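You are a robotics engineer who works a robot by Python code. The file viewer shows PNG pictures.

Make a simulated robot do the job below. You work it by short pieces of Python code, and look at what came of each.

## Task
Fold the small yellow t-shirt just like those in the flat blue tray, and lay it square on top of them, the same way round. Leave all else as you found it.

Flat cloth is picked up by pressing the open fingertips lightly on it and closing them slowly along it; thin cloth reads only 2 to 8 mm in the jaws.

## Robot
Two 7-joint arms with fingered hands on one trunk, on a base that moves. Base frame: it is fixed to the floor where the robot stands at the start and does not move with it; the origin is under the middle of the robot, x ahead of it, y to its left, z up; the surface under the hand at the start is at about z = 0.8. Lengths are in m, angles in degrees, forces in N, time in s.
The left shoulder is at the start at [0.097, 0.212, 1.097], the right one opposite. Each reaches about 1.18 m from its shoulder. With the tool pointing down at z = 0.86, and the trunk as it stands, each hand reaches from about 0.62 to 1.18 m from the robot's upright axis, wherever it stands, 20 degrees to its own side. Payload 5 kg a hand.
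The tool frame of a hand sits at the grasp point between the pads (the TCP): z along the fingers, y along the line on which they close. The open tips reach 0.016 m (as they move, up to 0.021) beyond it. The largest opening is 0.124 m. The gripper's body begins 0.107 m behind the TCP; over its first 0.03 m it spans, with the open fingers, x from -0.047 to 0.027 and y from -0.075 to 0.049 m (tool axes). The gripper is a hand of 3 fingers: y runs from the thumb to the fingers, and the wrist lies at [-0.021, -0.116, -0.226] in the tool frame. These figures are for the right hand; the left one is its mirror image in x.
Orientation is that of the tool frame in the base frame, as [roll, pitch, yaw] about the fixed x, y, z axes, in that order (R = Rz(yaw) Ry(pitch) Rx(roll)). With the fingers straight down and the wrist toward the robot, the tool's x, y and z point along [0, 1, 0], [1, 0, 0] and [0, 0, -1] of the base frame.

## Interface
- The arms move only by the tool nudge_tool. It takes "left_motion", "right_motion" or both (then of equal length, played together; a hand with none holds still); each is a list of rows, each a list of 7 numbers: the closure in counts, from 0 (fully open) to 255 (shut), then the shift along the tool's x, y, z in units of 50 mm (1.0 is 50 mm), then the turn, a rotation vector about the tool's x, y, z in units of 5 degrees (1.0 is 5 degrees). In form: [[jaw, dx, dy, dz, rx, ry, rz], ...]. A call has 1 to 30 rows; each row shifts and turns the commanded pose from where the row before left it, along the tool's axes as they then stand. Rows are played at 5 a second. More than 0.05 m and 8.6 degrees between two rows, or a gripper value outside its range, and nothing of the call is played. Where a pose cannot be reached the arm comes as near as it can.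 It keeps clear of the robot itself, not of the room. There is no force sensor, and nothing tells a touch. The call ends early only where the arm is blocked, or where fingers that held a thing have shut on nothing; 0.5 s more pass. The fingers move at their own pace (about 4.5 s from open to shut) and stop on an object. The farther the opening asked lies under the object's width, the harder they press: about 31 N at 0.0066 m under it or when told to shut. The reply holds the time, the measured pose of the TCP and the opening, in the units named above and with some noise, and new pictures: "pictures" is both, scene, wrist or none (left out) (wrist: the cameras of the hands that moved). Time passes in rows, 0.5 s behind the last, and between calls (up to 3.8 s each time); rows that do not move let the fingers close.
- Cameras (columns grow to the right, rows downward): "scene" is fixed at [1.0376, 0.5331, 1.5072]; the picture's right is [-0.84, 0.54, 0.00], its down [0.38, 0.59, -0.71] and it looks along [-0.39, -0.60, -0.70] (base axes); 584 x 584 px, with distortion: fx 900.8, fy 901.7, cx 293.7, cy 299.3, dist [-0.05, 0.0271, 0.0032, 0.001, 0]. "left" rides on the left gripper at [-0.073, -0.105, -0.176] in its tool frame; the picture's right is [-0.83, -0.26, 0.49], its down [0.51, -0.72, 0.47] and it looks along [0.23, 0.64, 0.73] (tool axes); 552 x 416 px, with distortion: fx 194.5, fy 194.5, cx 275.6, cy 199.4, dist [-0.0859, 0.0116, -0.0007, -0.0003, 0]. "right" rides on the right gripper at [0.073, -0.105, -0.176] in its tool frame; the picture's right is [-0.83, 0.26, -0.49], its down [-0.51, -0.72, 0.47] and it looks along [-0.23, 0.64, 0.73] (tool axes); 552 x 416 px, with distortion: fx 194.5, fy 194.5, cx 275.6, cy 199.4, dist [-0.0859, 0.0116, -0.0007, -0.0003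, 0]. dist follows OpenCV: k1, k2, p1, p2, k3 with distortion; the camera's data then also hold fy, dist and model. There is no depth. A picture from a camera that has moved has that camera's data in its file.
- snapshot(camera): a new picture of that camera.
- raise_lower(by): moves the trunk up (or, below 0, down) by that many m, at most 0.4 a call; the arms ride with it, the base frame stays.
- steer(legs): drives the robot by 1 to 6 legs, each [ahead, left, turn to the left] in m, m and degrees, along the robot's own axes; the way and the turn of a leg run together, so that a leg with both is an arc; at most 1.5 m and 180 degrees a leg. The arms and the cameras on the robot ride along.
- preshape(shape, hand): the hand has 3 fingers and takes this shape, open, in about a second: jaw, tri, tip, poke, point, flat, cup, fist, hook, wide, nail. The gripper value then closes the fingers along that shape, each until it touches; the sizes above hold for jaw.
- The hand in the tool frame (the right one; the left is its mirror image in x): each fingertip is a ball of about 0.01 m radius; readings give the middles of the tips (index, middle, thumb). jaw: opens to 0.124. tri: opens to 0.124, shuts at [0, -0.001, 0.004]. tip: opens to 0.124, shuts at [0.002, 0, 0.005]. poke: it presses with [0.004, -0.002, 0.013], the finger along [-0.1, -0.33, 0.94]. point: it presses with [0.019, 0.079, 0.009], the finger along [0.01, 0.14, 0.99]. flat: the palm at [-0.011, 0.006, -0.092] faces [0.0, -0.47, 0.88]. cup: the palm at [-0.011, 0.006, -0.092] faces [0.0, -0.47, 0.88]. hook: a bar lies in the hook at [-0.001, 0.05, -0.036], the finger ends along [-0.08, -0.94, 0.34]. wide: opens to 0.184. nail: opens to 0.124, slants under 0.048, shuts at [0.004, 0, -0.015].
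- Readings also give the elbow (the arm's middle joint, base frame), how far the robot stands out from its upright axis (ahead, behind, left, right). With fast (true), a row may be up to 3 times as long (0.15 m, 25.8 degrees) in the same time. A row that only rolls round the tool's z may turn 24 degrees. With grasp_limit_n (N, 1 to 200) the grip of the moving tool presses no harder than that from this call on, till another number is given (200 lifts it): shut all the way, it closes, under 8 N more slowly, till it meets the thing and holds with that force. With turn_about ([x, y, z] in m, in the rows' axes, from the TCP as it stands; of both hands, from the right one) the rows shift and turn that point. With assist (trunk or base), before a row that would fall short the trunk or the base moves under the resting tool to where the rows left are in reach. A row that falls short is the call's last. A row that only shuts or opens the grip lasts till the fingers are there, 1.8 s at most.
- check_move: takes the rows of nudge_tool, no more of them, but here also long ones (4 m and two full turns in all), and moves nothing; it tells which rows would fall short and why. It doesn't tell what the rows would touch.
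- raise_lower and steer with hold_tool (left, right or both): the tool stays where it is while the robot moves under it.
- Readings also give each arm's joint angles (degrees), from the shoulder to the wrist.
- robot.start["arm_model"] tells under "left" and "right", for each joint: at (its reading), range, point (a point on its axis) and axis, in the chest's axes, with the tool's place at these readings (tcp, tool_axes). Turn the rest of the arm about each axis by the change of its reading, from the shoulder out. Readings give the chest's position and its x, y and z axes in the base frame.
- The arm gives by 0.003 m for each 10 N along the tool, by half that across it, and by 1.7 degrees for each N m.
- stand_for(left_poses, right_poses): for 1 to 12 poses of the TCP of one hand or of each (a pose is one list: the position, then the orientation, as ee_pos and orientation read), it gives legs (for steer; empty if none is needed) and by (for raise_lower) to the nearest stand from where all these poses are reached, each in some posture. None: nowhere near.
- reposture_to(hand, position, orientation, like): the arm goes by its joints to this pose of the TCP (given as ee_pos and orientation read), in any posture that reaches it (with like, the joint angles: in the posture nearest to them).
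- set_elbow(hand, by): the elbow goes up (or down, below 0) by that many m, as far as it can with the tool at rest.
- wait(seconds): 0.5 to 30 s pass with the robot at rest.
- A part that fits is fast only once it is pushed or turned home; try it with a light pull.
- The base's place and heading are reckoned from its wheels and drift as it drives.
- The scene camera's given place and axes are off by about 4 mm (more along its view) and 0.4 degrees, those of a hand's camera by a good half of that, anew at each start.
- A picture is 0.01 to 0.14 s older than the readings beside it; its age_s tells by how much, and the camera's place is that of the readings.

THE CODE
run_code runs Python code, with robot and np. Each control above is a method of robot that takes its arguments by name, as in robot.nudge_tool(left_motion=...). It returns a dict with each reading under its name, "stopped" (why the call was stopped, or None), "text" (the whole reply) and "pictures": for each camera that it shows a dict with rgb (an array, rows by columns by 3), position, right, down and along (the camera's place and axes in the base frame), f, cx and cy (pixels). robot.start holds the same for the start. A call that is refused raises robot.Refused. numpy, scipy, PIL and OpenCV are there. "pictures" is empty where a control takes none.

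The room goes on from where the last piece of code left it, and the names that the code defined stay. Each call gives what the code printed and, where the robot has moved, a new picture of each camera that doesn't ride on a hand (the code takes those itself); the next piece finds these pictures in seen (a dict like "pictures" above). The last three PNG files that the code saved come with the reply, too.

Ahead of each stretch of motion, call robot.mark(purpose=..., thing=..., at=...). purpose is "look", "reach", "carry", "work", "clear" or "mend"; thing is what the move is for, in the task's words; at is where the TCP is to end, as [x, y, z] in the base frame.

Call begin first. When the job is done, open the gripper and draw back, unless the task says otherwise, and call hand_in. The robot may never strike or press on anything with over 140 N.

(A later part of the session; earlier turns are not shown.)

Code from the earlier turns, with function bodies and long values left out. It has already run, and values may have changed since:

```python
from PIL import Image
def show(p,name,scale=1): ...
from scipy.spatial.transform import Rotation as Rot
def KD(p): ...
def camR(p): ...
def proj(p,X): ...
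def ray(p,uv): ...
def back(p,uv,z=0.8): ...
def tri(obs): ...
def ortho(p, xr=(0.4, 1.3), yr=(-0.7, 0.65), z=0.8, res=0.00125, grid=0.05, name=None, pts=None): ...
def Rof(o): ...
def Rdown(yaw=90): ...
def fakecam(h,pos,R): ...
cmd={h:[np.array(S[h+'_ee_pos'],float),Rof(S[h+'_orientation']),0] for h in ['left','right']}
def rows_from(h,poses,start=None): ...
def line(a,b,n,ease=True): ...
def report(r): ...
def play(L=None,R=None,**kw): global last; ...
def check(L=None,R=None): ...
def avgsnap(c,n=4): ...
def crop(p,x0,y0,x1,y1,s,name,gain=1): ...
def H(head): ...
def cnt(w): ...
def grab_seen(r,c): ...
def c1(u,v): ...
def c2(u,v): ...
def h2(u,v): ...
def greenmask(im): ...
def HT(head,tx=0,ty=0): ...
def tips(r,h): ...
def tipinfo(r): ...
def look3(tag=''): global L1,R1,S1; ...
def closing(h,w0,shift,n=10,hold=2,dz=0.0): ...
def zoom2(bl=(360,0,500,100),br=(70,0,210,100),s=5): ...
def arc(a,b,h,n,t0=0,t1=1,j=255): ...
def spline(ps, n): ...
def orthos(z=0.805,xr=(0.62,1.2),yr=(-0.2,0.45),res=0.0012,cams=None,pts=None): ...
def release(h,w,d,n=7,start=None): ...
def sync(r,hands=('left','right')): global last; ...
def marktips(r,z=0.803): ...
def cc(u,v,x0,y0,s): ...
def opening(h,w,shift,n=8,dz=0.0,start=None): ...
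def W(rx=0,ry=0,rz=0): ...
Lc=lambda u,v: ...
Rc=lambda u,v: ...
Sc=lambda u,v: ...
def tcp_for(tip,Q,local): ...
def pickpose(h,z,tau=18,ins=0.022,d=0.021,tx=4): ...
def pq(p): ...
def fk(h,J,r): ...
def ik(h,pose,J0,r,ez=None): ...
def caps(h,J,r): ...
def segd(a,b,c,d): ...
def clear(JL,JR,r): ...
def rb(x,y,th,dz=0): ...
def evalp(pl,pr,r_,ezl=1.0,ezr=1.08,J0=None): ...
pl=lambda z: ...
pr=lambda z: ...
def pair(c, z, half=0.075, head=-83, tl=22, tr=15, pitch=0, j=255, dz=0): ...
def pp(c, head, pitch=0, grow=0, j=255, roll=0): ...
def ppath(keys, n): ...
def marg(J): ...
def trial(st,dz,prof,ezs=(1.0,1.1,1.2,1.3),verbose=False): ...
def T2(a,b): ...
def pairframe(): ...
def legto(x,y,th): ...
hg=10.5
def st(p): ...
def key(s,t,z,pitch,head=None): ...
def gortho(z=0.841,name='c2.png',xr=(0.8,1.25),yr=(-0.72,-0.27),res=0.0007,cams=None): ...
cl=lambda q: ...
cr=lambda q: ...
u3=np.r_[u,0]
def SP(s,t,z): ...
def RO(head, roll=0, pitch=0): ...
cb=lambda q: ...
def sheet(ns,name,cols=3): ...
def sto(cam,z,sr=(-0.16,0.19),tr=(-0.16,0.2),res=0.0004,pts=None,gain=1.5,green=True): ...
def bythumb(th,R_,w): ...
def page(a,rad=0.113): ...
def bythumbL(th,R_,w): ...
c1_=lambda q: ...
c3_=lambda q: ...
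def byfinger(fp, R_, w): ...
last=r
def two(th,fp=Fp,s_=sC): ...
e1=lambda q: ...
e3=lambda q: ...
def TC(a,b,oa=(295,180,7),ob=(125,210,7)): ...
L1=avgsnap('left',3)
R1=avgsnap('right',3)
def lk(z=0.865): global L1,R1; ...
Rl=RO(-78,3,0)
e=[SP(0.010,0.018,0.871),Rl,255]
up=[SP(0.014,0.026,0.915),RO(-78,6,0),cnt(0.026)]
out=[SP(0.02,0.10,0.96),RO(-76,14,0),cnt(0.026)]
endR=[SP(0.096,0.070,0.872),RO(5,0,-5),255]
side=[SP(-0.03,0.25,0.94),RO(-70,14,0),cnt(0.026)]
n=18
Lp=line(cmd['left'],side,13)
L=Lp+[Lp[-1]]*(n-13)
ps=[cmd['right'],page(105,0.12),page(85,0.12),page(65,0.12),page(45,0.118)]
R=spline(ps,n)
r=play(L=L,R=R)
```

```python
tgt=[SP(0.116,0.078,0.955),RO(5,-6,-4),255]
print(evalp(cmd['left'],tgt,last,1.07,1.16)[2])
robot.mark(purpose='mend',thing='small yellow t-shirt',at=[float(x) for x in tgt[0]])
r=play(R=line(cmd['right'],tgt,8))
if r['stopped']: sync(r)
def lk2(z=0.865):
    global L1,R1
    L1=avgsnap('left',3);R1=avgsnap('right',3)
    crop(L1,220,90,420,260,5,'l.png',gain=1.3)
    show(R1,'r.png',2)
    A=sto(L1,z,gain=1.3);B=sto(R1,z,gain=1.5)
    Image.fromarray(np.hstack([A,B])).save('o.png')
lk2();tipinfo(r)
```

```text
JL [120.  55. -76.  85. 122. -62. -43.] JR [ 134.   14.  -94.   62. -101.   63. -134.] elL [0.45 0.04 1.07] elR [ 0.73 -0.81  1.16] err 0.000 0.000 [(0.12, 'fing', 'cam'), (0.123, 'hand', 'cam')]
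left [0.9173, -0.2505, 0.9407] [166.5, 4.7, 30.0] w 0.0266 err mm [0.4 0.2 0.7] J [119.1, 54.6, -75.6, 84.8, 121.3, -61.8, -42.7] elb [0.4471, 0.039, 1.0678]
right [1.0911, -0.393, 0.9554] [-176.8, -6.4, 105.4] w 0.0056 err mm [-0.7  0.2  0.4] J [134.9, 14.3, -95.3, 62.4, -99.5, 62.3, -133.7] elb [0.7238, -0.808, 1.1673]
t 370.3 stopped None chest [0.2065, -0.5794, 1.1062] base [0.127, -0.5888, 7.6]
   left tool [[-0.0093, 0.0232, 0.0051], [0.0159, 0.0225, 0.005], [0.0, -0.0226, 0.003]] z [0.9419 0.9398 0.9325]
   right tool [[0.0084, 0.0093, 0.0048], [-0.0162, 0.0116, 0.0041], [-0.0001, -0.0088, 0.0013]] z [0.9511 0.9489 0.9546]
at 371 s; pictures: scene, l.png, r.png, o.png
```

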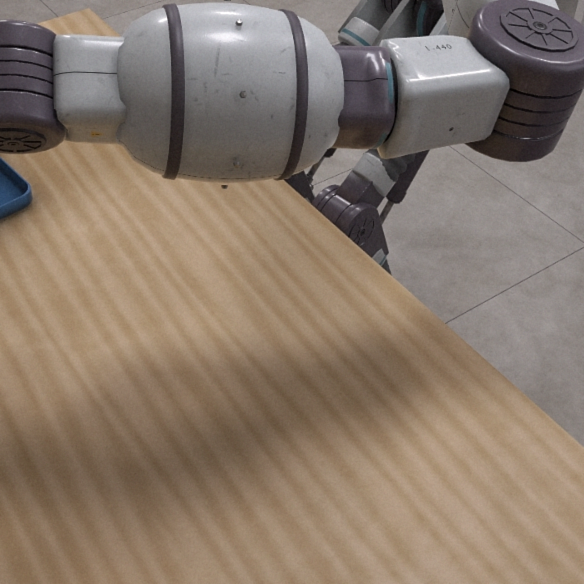

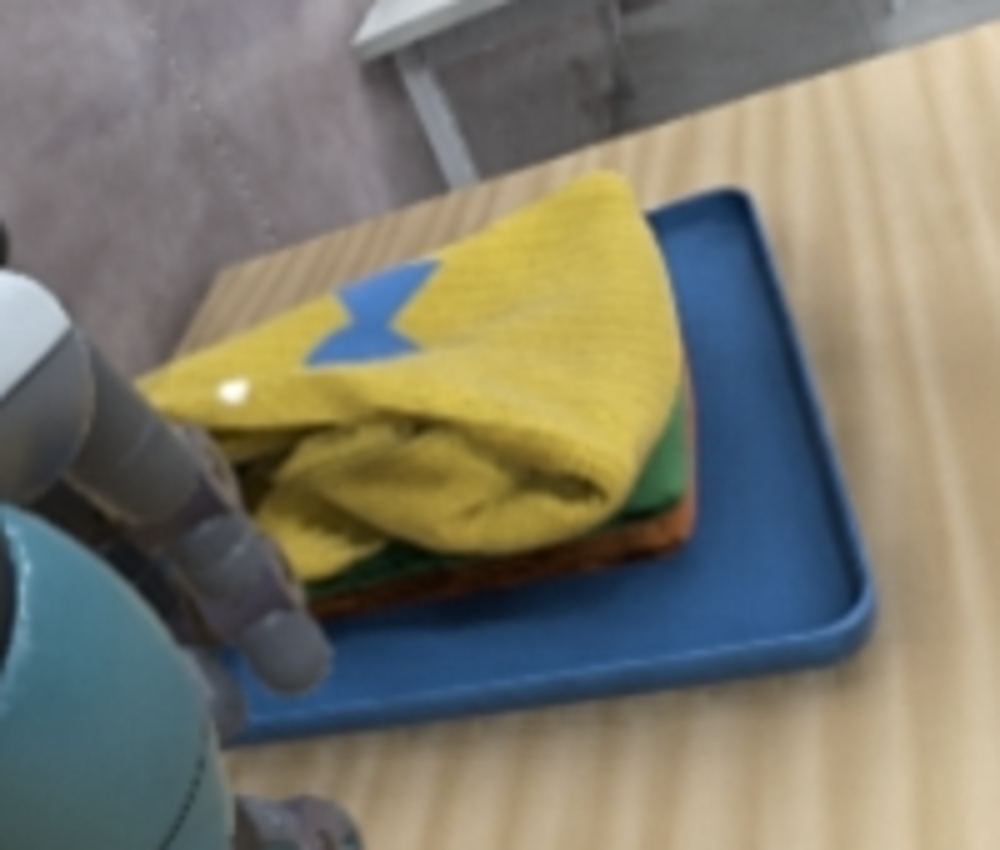

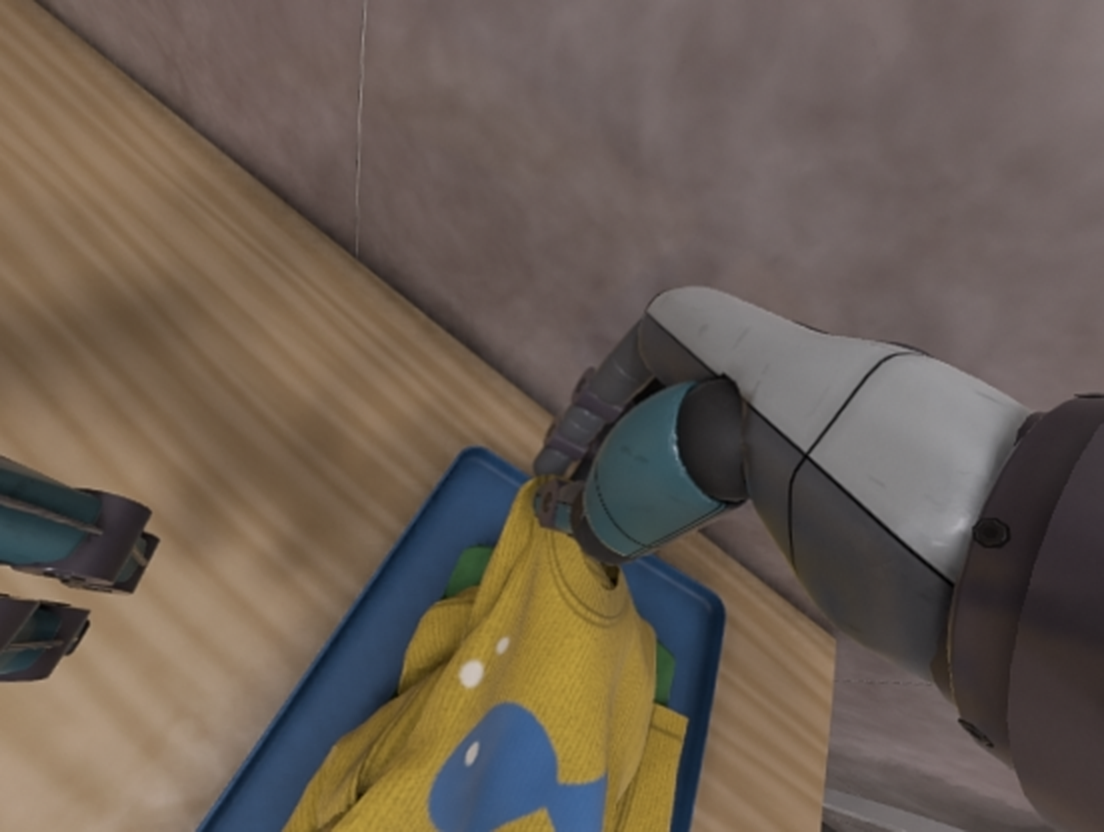

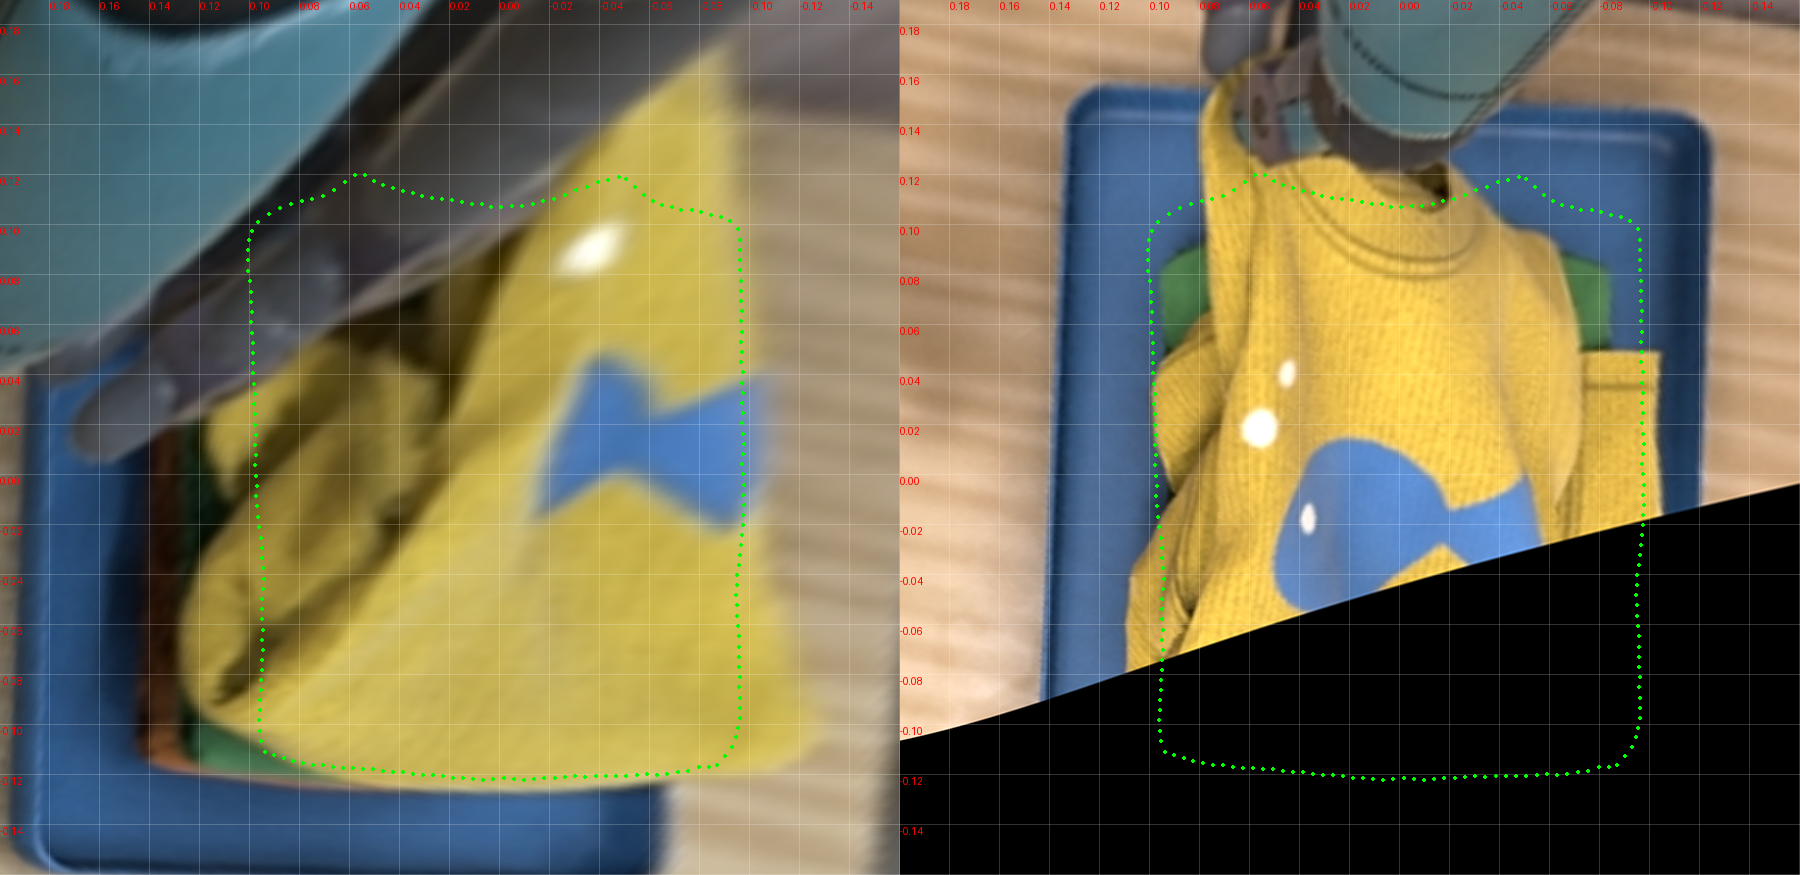

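```python
endR=[SP(0.103,0.078,0.868),RO(5,0,-5),255]
robot.mark(purpose='mend',thing='small yellow t-shirt',at=[float(x) for x in endR[0]])
R=spline([cmd['right'],[SP(0.113,0.082,0.91),RO(5,-3,-5),255],endR],11)
print(evalp(cmd['left'],endR,last,1.07,1.14)[2])
r=play(R=R)
if r['stopped']: sync(r)
lk2();tipinfo(r)
```

```text
JL [120.  55. -76.  85. 122. -62. -43.] JR [ 132.   13. -101.   64. -104.   61. -130.] elL [0.45 0.04 1.07] elR [ 0.73 -0.8   1.14] err 0.000 0.000 [(0.054, 'fing', 'cam'), (0.063, 'hand', 'cam')]
left [0.9174, -0.2507, 0.9407] [166.5, 4.7, 30.0] w 0.0266 err mm [ 0.5 -0.   0.7] J [119.1, 54.6, -75.6, 84.8, 121.3, -61.8, -42.7] elb [0.4471, 0.039, 1.0678]
right [1.0789, -0.3957, 0.8687] [-175.3, -0.6, 105.7] w 0.0056 err mm [-0.2 -0.2  0.7] J [132.1, 13.1, -100.8, 64.4, -104.1, 61.2, -130.4] elb [0.728, -0.7981, 1.1398]
t 373.4 stopped None chest [0.2066, -0.5796, 1.106] base [0.127, -0.5888, 7.6]
   left tool [[-0.0093, 0.0232, 0.0051], [0.0159, 0.0225, 0.005], [0.0, -0.0226, 0.003]] z [0.9419 0.9398 0.9325]
   right tool [[0.0084, 0.0093, 0.0048], [-0.0162, 0.0116, 0.0041], [-0.0001, -0.0088, 0.0013]] z [0.8632 0.8635 0.8681]
at 374 s; pictures: scene, l.png, r.png, o.png
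```

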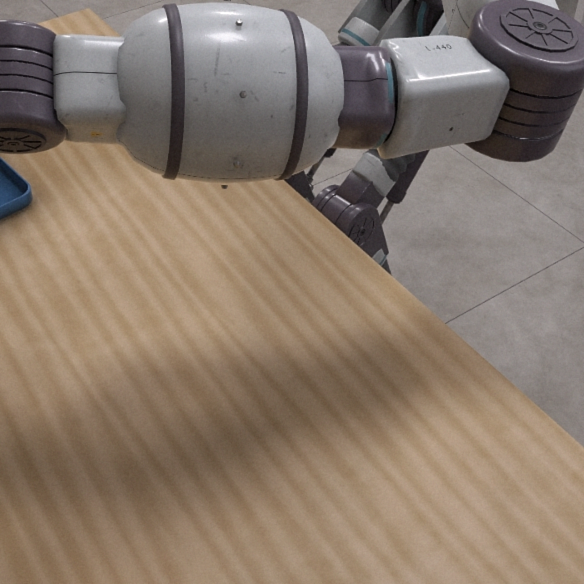

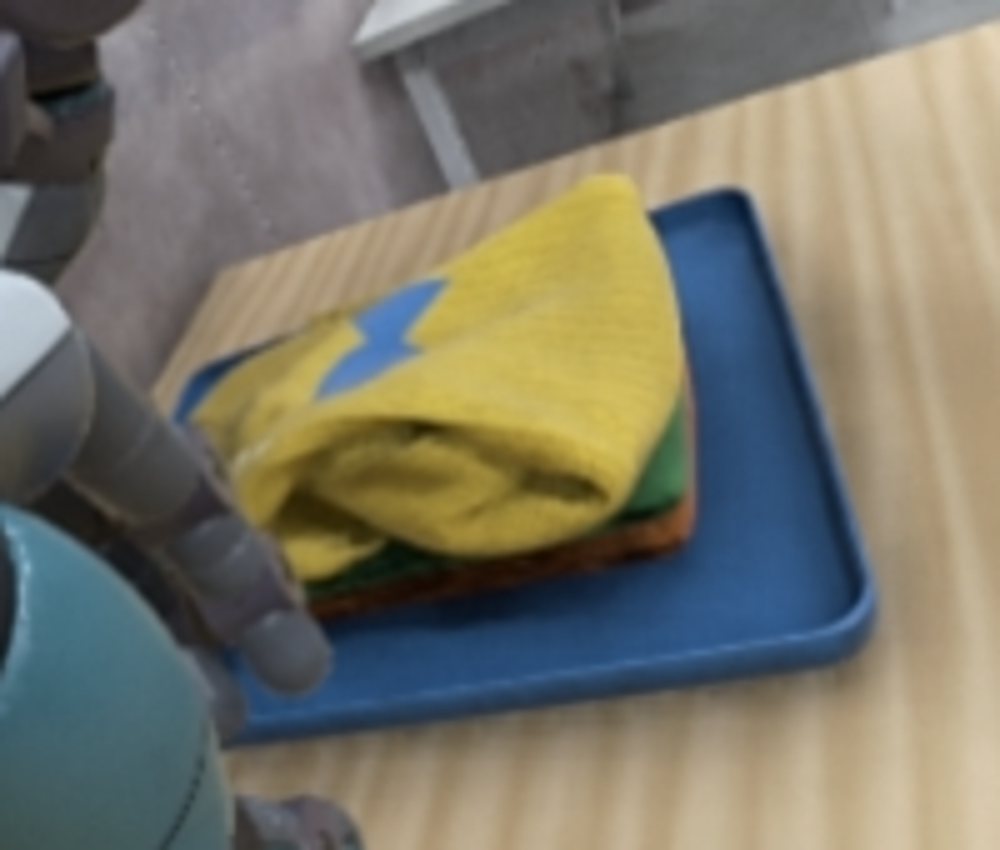

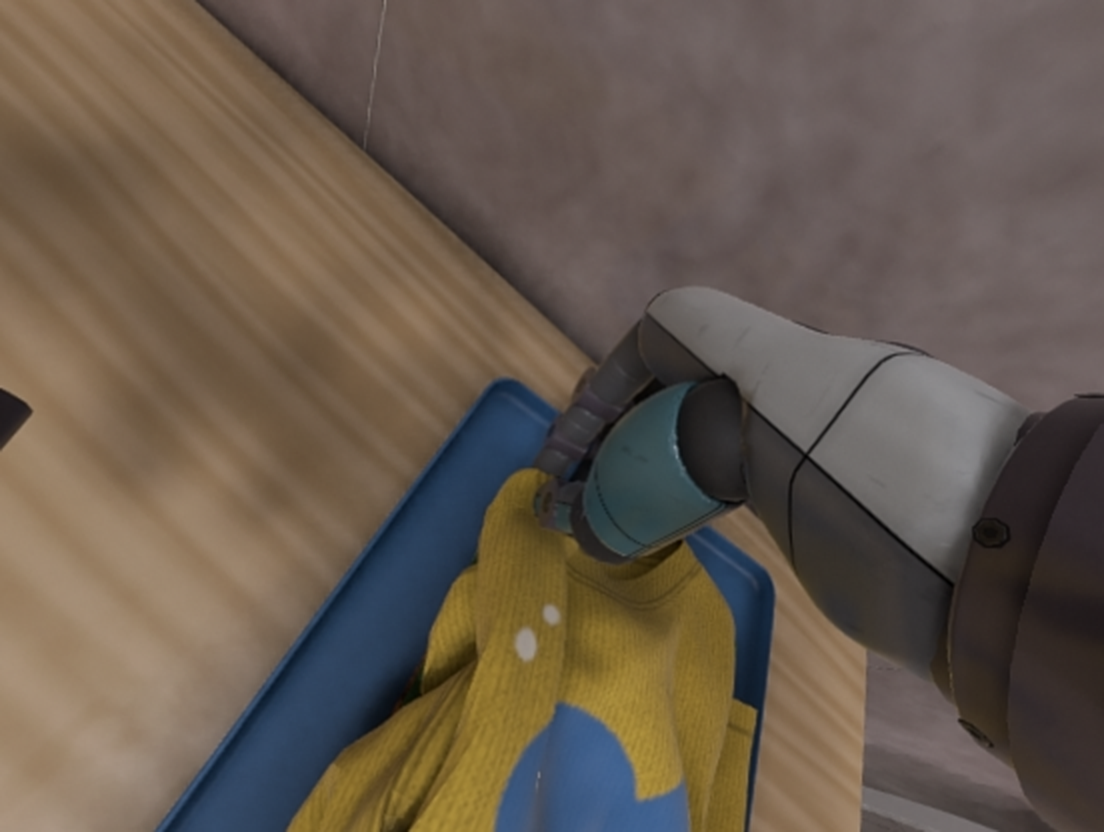

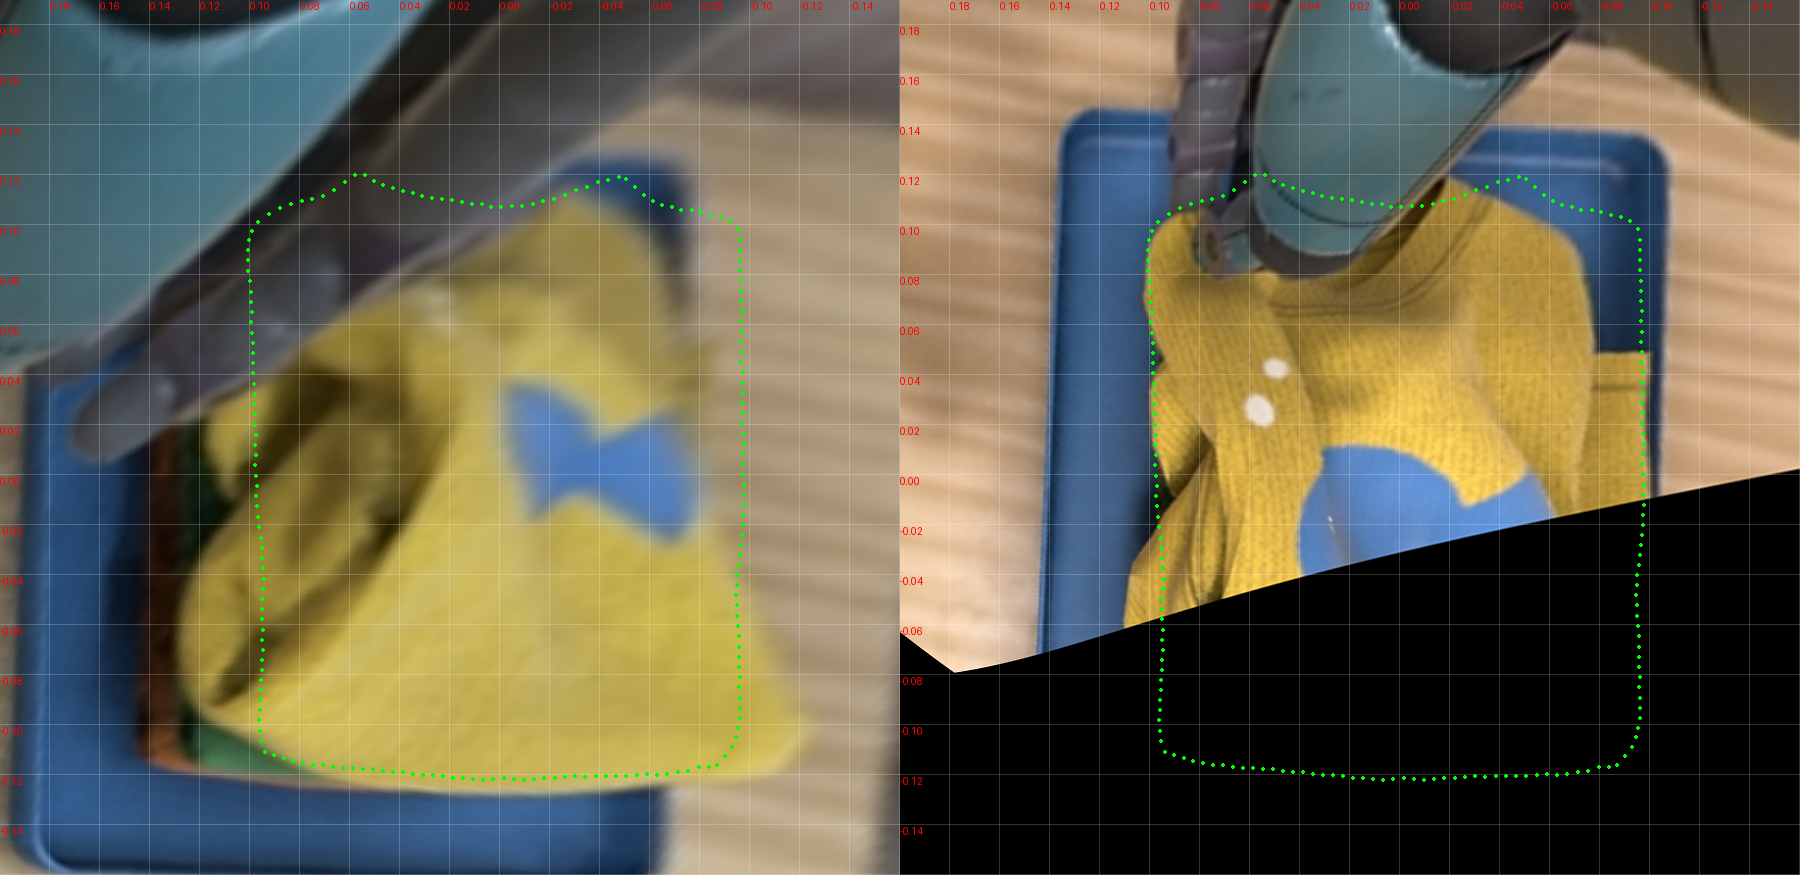

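```python
p=cmd['right']
R=[]
for w in (0.012,0.019,0.026,0.032,0.032,0.032):
    R.append([p[0]+u3*(w-0.006)*0.45,p[1],cnt(w)])
vR=[SP(-0.06,-0.10,1.0),RO(5,-5,5),cnt(0.032)]
a=R[-1]
R+=spline([a,[a[0]+np.array([0,0,0.045])+u3*0.006,a[1],a[2]],[SP(0.06,0.0,0.975),RO(5,-3,0),a[2]],vR],20)
vL=[SP(-0.03,0.17,0.99),RO(-45,10,0),cnt(0.026)]
L=[cmd['left']]*14+line(cmd['left'],vL,12)
for i in (8,12,16,20,25): print(evalp(L[i],R[i],last,1.08,1.15)[2])
robot.mark(purpose='clear',thing='small yellow t-shirt',at=[float(x) for x in vR[0]])
r=play(L=L,R=R)
if r['stopped']: sync(r)
L1=avgsnap('left',4);R1=avgsnap('right',4)
show(L1,'l.png',2);show(R1,'r.png',2)
A=sto(L1,0.87,gain=1.4);B=sto(R1,0.87,gain=1.4)
Image.fromarray(np.hstack([A,B])).save('o.png')
```

```text
JL [122.  55. -80.  85. 123. -61. -44.] JR [ 133.   11.  -99.   59. -102.   63. -135.] elL [0.45 0.04 1.08] elR [ 0.73 -0.78  1.15] err 0.000 0.000 [(0.072, 'fing', 'cam'), (0.079, 'hand', 'cam')]
JL [122.  55. -80.  85. 123. -61. -44.] JR [ 133.   17.  -91.   68. -108.   67. -133.] elL [0.45 0.04 1.08] elR [ 0.73 -0.83  1.15] err 0.000 0.000 [(0.117, 'fing', 'cam'), (0.121, 'hand', 'cam')]
JL [122.  55. -78.  87. 118. -59. -34.] JR [ 133.   29.  -88.   84. -111.   69. -128.] elL [0.45 0.04 1.08] elR [ 0.7  -0.93  1.15] err 0.000 0.000 [(0.178, 'fing', 'cam'), (0.179, 'hand', 'cam')]
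JL [121.  53. -75.  92. 105. -58. -14.] JR [ 134.   39.  -87.   97. -113.   70. -124.] elL [0.46 0.03 1.08] elR [ 0.67 -1.01  1.15] err 0.000 0.000 [(0.201, 'fing', 'hand'), (0.204, 'fing', 'fing')]
JL [121.  50. -72.  95.  93. -61.   4.] JR [ 135.   47.  -87.  108. -114.   69. -121.] elL [0.48 0.02 1.08] elR [ 0.64 -1.07  1.15] err 0.000 0.000 [(0.216, 'fing', 'hand'), (0.219, 'fing', 'fing')]
left [0.9312, -0.3294, 0.9908] [173.1, 7.1, 55.1] w 0.0266 err mm [-0.3 -0.1  0.8] J [130.7, 51.3, -84.6, 95.2, 98.5, -54.6, 3.7] elb [0.4711, 0.0231, 1.126]
right [0.9508, -0.6007, 1.0005] [174.5, -4.6, 105.6] w 0.0311 err mm [-0.4 -0.4  0.5] J [143.9, 47.2, -98.8, 107.7, -110.6, 62.8, -118.5] elb [0.6261, -1.0667, 1.198]
t 379.6 stopped None chest [0.2064, -0.5799, 1.1063] base [0.127, -0.5889, 7.6]
at 380 s; pictures: scene, l.png, r.png, o.png
```

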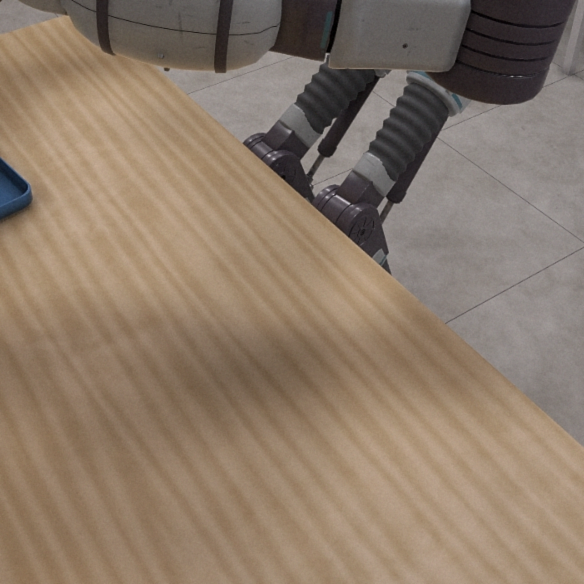

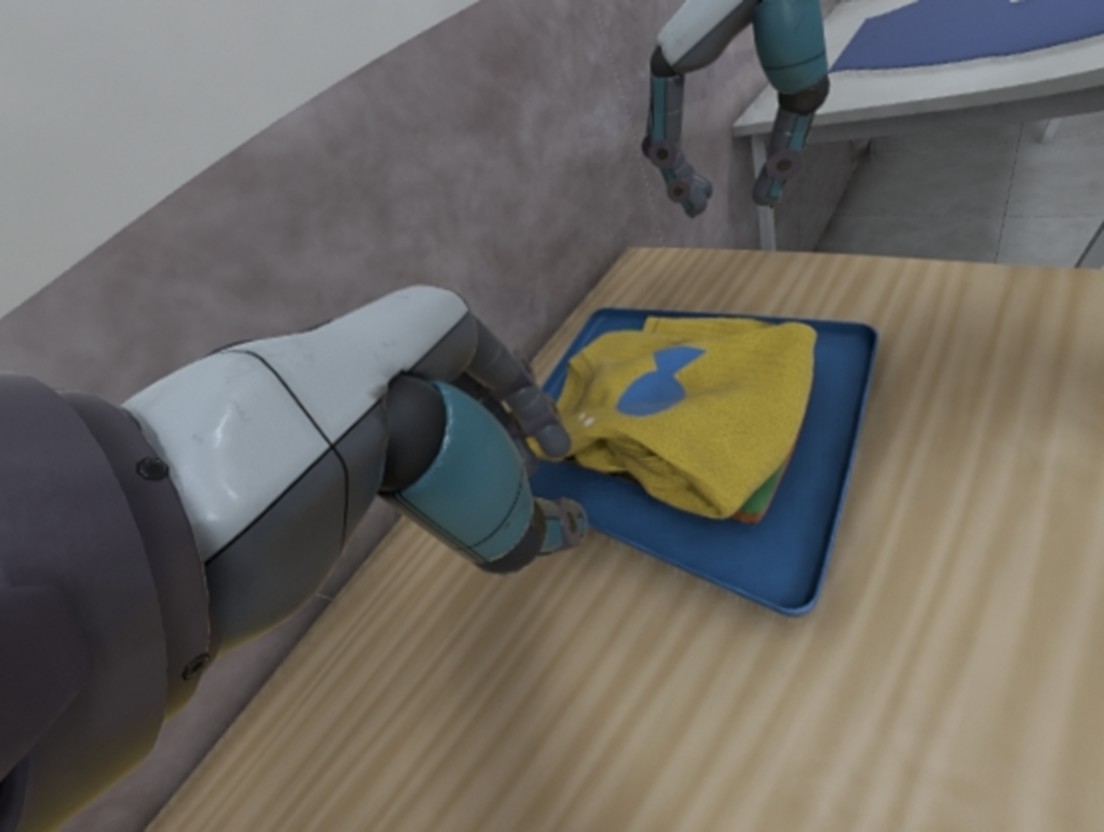

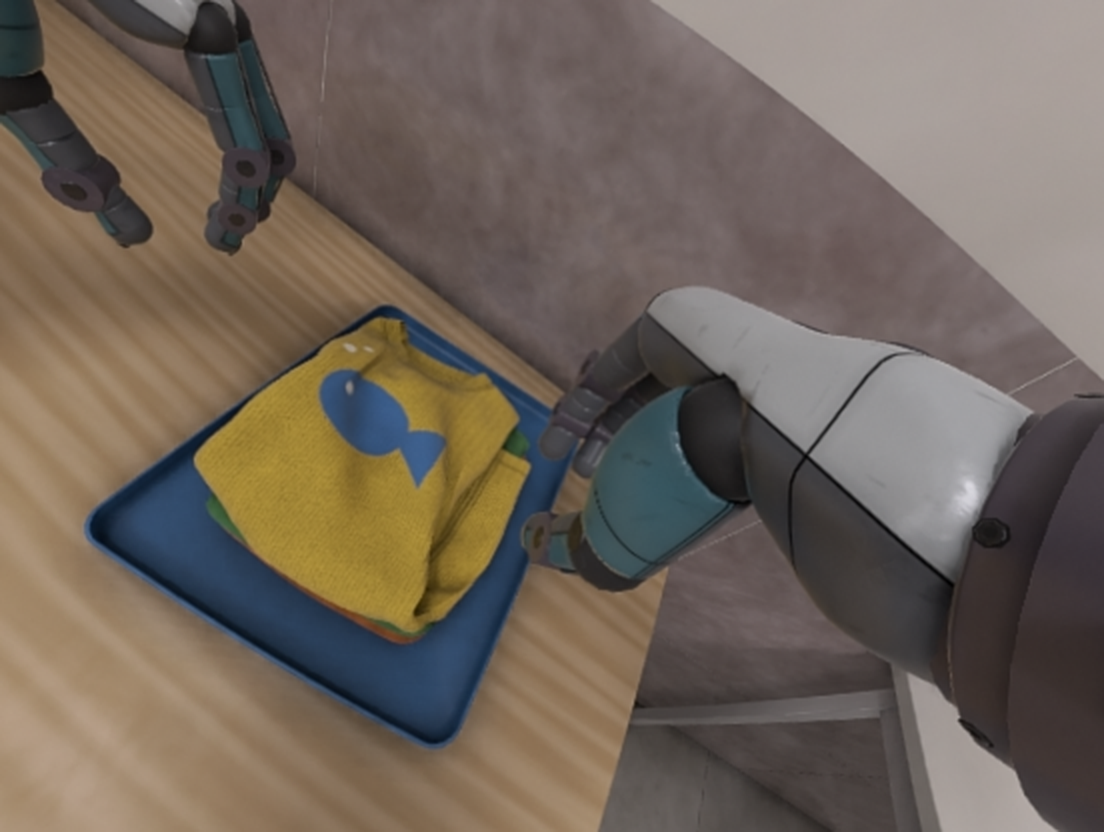

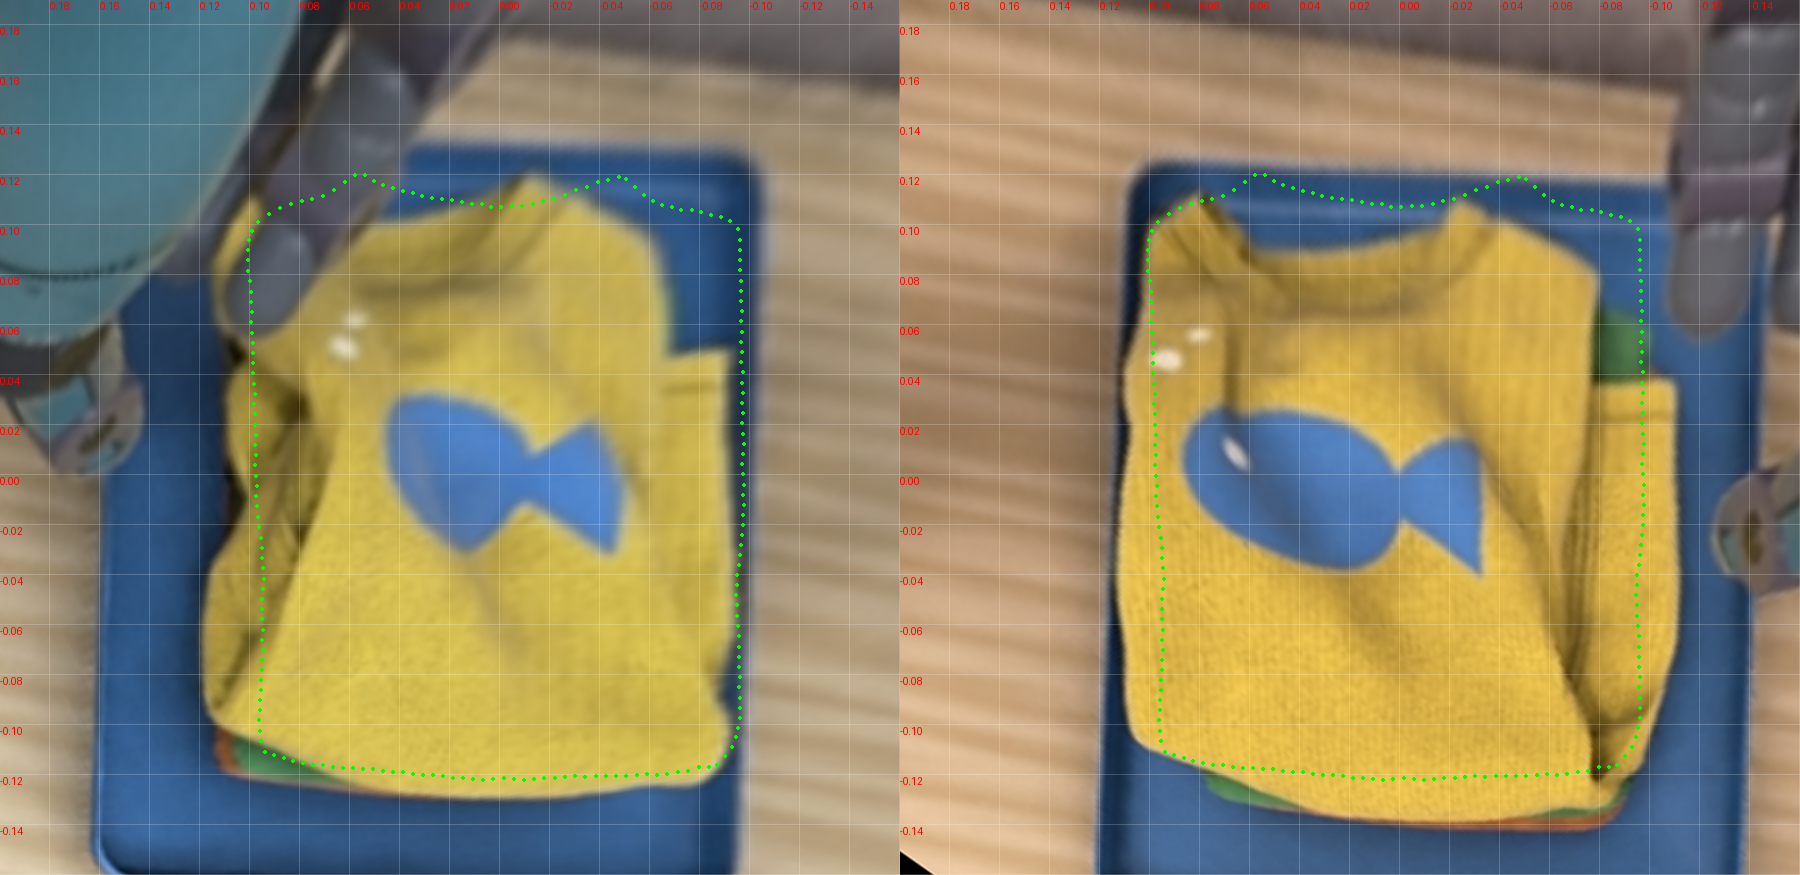

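```python
L1=avgsnap('left',6);R1=avgsnap('right',6)
crop(L1,255,145,420,275,7,'l.png',gain=1.6)
crop(R1,90,148,280,332,6,'r.png',gain=1.4)
```

```text
at 380 s; pictures: l.png, r.png
```

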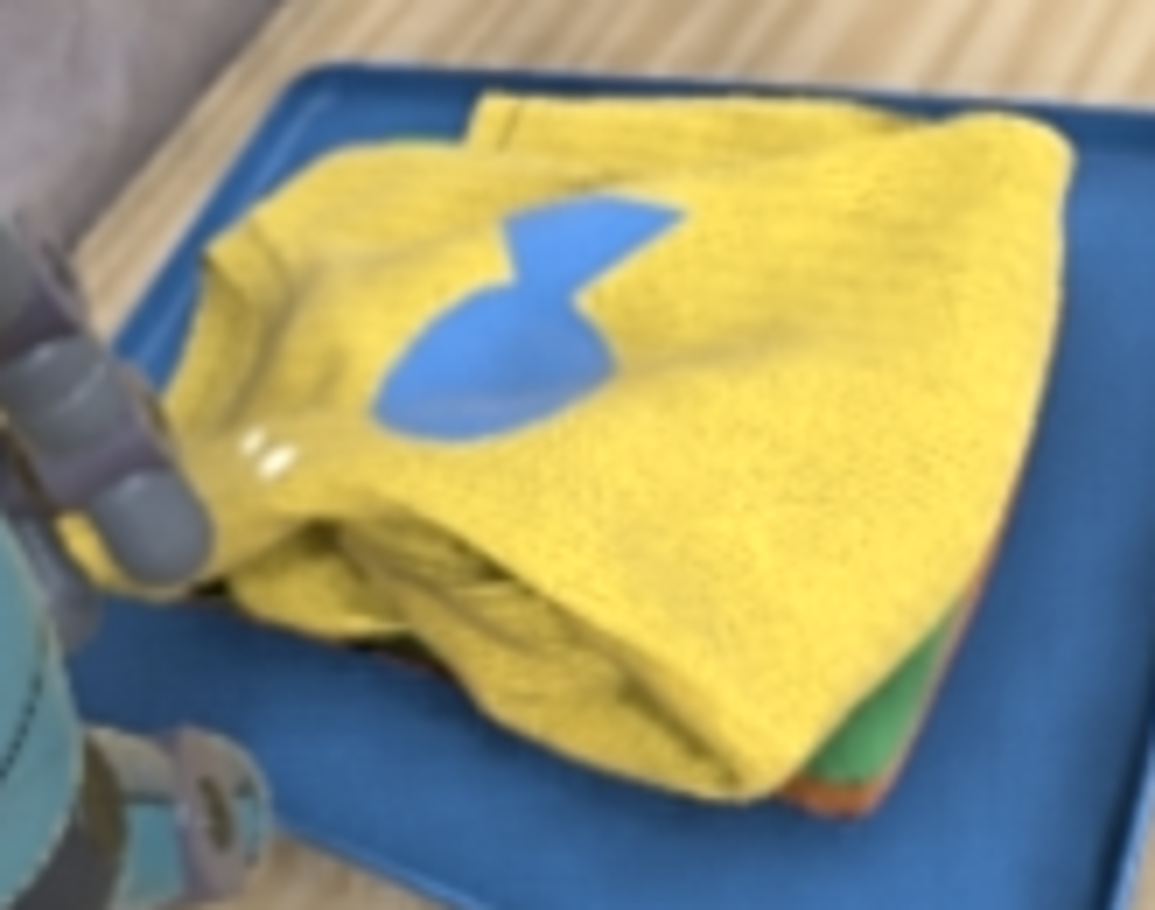

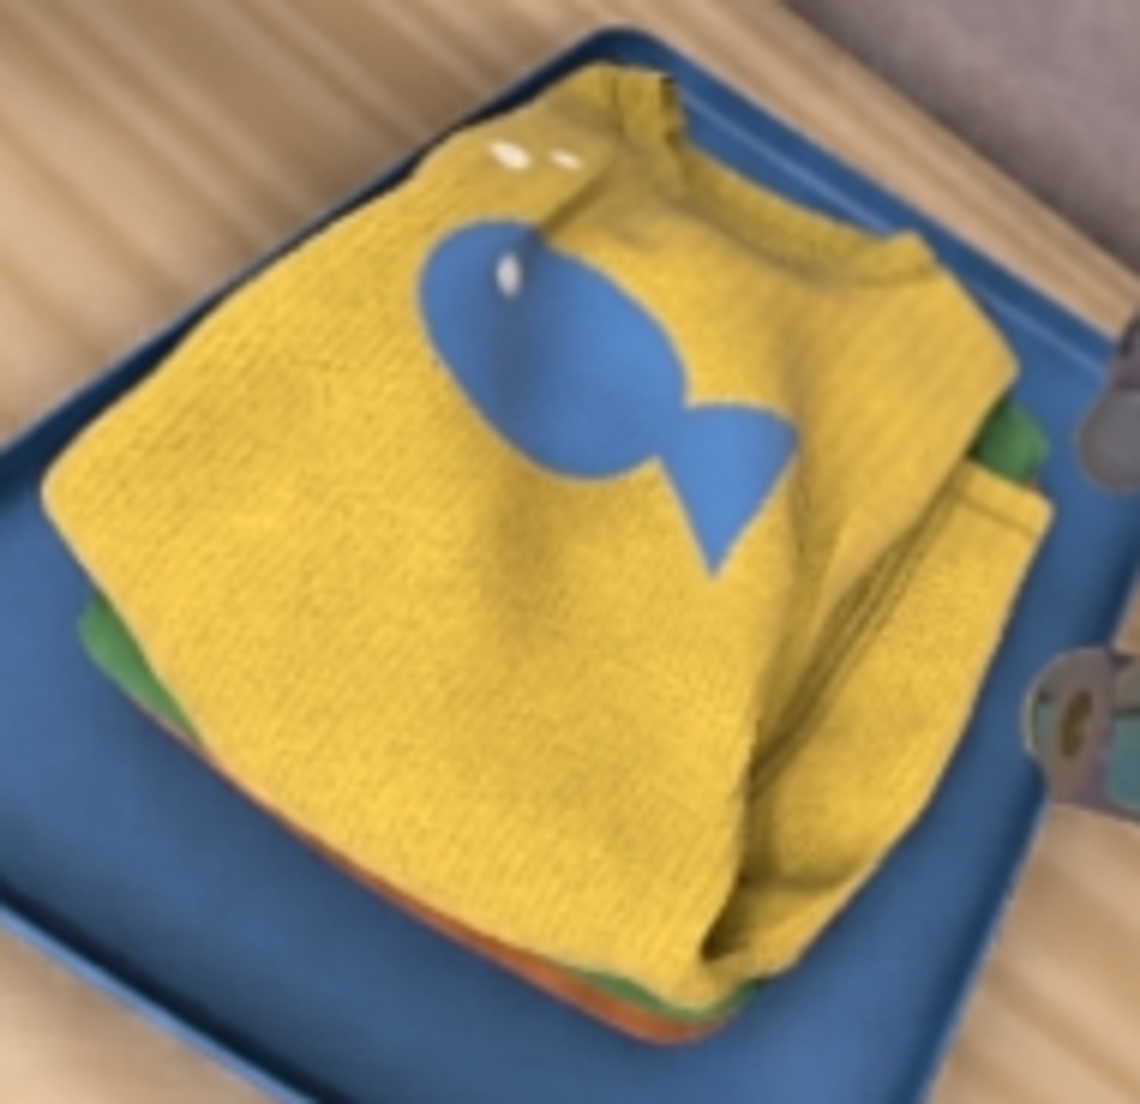

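```python
oa=(255,145,7);ob=(90,148,6)
for n,a,b in [('big dot',(277,461),(510,155)),('small dot',(253,441),(565,159)),('nose',(460,440),(425,265)),('tail low',(688,213),(713,577)),('tail up',(598,194),(798,435)),('waist up',(515,280),(688,408)),('waist low',(573,297),(659,457)),('neck R',(205,252),(913,233)),('shoulder R',(335,150),(1018,370)),('hem R',(485,94),(1052,510)),('fold R',(1060,140),(700,975)),('fold L',(750,795),(45,485)),('green L',(865,780),(85,635))]:
    print(n,*TC(a,b,oa,ob))
print(st(L1['position']),L1['position'][2],st(R1['position']),R1['position'][2])
```

```text
big dot [0.0267 0.0799 0.8994] [1.5 1.6]
small dot [0.0418 0.0716 0.8922] [1.4 1.5]
nose [-0.0224  0.068   0.9074] [1.9 2.2]
tail low [-0.0412 -0.0333  0.8808] [2.1 2.6]
tail up [-0.01   -0.0313  0.8932] [2.9 3.6]
waist up [-0.0028 -0.0015  0.8825] [1.8 2.1]
waist low [-0.0178 -0.0027  0.877 ] [1.7 2. ]
neck R [ 0.1306 -0.0213  0.853 ] [1.3 1.4]
shoulder R [ 0.108  -0.0818  0.8451] [1.9 2.1]
hem R [ 0.0615 -0.1154  0.8441] [2.1 2.5]
fold R [-0.1231 -0.0792  0.8723] [1.7 2.4]
fold L [-0.0978  0.1116  0.8592] [2.8 3.1]
green L [-0.1149  0.0896  0.8318] [2.8 3.2]
[-0.1561  0.2221] 1.1593 [-0.186  -0.0521] 1.1698000000000002
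at 380 s; pictures: none, as the robot has not moved
```

```python
robot.mark(purpose='work',thing='small yellow t-shirt',at=[float(x) for x in cmd['left'][0]])
r=robot.preshape(shape='flat',hand='left')
print(r['text'])
cmd['left'][2]=0; last=r
L1=avgsnap('left',2);R1=avgsnap('right',3)
show(L1,'l.png',2);show(R1,'r.png',2)
```

```text
time_s: 380.5
left_ee_pos: [0.9313, -0.3291, 0.9908]
left_orientation: [173.0, 7.1, 55.1]
left_width: 0.119
left_shape: flat
left_fingertips: [[-0.0156, 0.1123, -0.0247], [0.0147, 0.1287, -0.0208], [-0.0558, 0.0668, -0.0568]]
left_joint angles: [130.7, 51.3, -84.6, 95.2, 98.6, -54.6, 3.7]
left_elbow: [0.4711, 0.0231, 1.126]
right_ee_pos: [0.951, -0.6003, 1.0004]
right_orientation: [174.6, -4.6, 105.6]
right_width: 0.0311
right_shape: jaw
right_fingertips: [[0.0088, 0.0256, 0.0049], [-0.0151, 0.0265, 0.004], [-0.0001, -0.0267, 0.003]]
right_joint angles: [143.9, 47.2, -98.8, 107.6, -110.5, 62.8, -118.6]
right_elbow: [0.6261, -1.0667, 1.198]
trunk travel left (down, up): [-0.283, 0.28]
robot x, y, heading: [0.127, -0.5888, 7.6]
stands out: [0.95, 0.3, 0.65, 0.62]
chest position: [0.2065, -0.5797, 1.1063]
chest axes: [[0.8045, 0.1071, -0.5843], [-0.1319, 0.9913, 0.0001], [0.5792, 0.077, 0.8116]]
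at 380 s; pictures: scene, l.png, r.png
```

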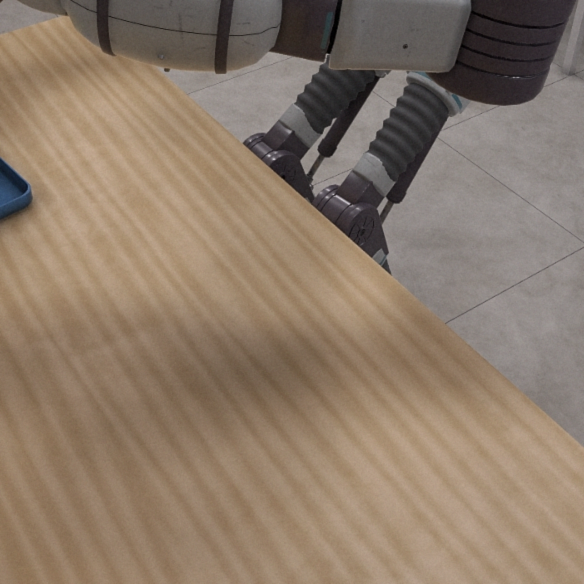

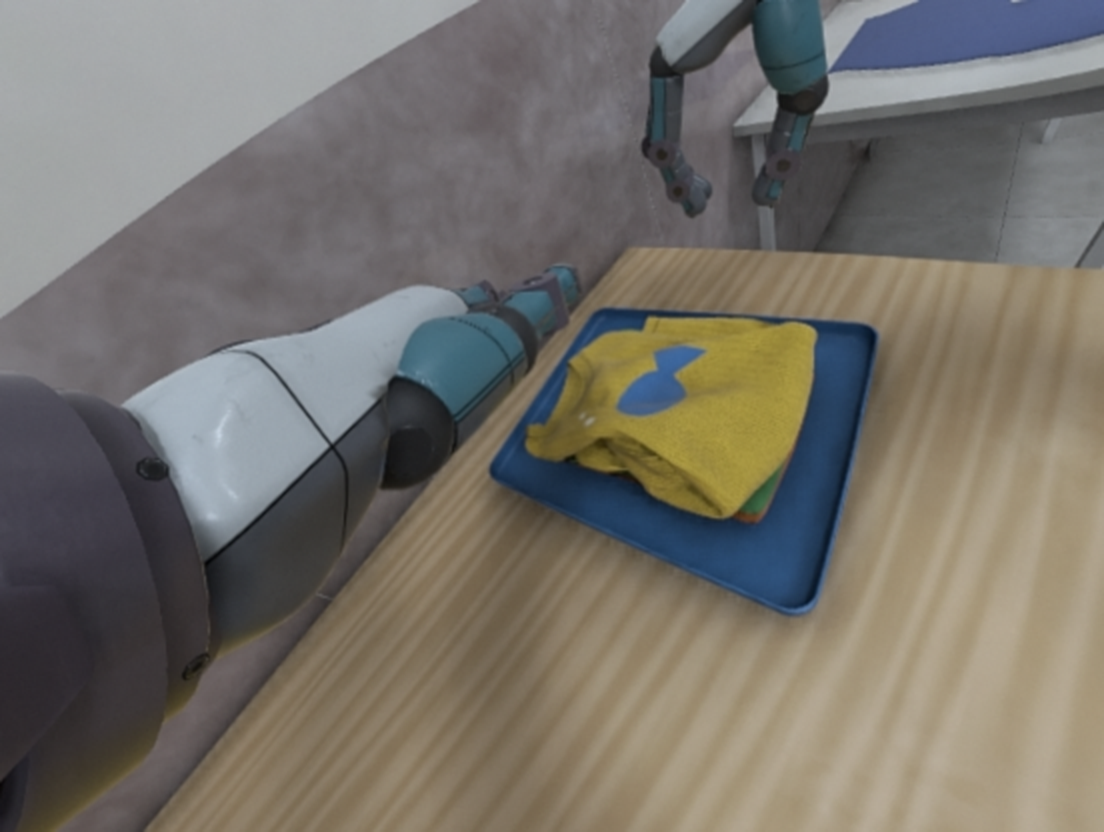

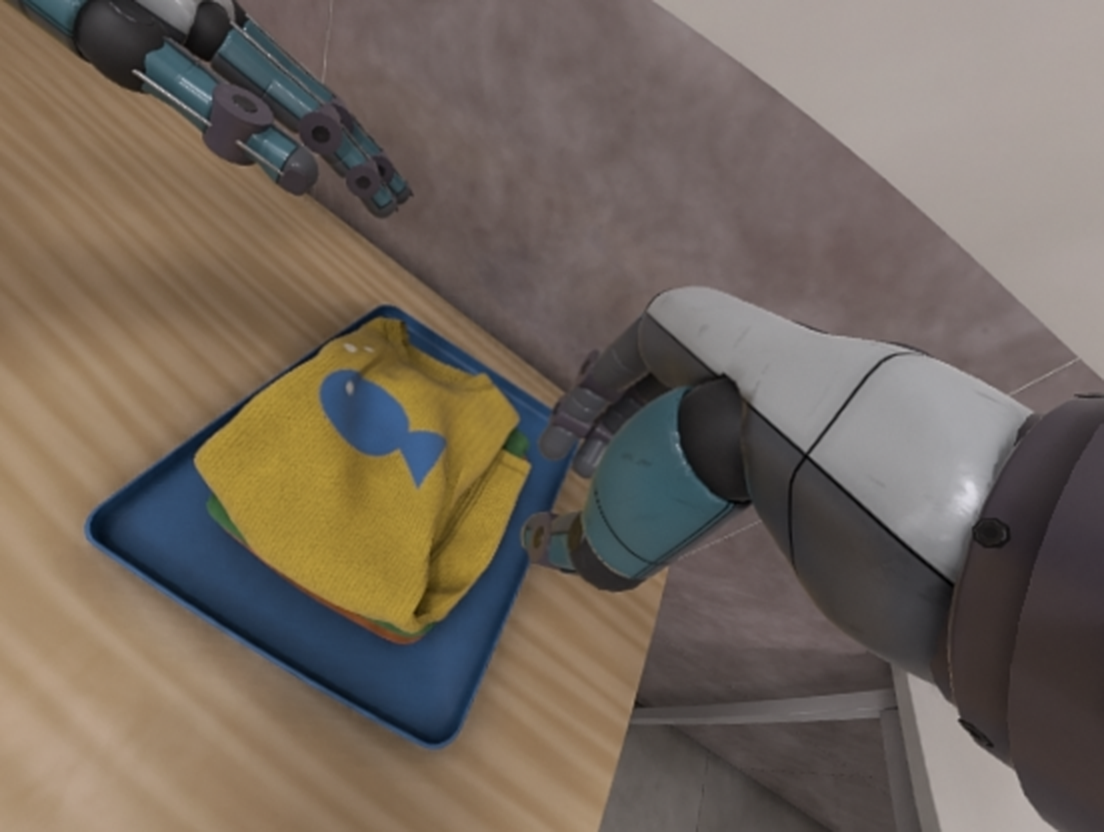

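```python
def RF(head,p): return H(hg+head)*Rot.from_rotvec([-np.radians(p),0,0])
def flatP(s,t,z,head,p):
    R_=RF(head,p); q=R_.apply([0,0.118,-0.0235])
    return [SP(s,t,z+0.01)-q,R_,0]
print(RF(0,20).apply([0,0,1]),RO(0,0,20).apply([0,0,1]))
A1=flatP(0.04,0.068,0.925,-10,17);A2=flatP(0.038,0.064,0.868,-10,18);A3=flatP(0.034,0.06,0.867,-10,27)
for p in (A1,A2,A3): print(np.r_[st(p[0]),p[0][2]].round(3),evalp(p,cmd['right'],last,1.08,1.2)[2])
L=spline([cmd['left'],flatP(0.04,0.08,0.96,-18,14),A1,A2],17)+line(A2,A3,5)
c=check(L=L)
```

```text
[ 0.3363  0.0623 -0.9397] [ 0.3363  0.0623 -0.9397]
[-0.064  0.086  0.878] JL [124.  44. -92. 117.  35. -69.  77.] JR [ 144.   47.  -99.  108. -111.   63. -118.] elL [ 0.52 -0.01  1.08] elR [ 0.63 -1.07  1.2 ] err 0.000 0.000 [(0.135, 'hand', 'fing'), (0.137, 'wrist', 'cam')]
[-0.065  0.082  0.819] JL [ 125.   43. -101.  116.   28.  -65.   85.] JR [ 144.   47.  -99.  108. -111.   63. -118.] elL [ 0.52 -0.02  1.08] elR [ 0.63 -1.07  1.2 ] err 0.000 0.000 [(0.149, 'hand', 'fing'), (0.157, 'fing', 'fing')]
[-0.059  0.076  0.802] JL [ 125.   42. -108.  117.   12.  -65.   97.] JR [ 144.   47.  -99.  108. -111.   63. -118.] elL [ 0.53 -0.03  1.08] elR [ 0.63 -1.07  1.2 ] err 0.000 0.000 [(0.156, 'hand', 'fing'), (0.161, 'fing', 'fing')]
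every row is in reach
left fingertips at the last pose, as now bent (base frame): [[1.009, -0.442, 0.877], [1.025, -0.411, 0.88], [0.954, -0.482, 0.884]]
at 380 s; pictures: scene
```

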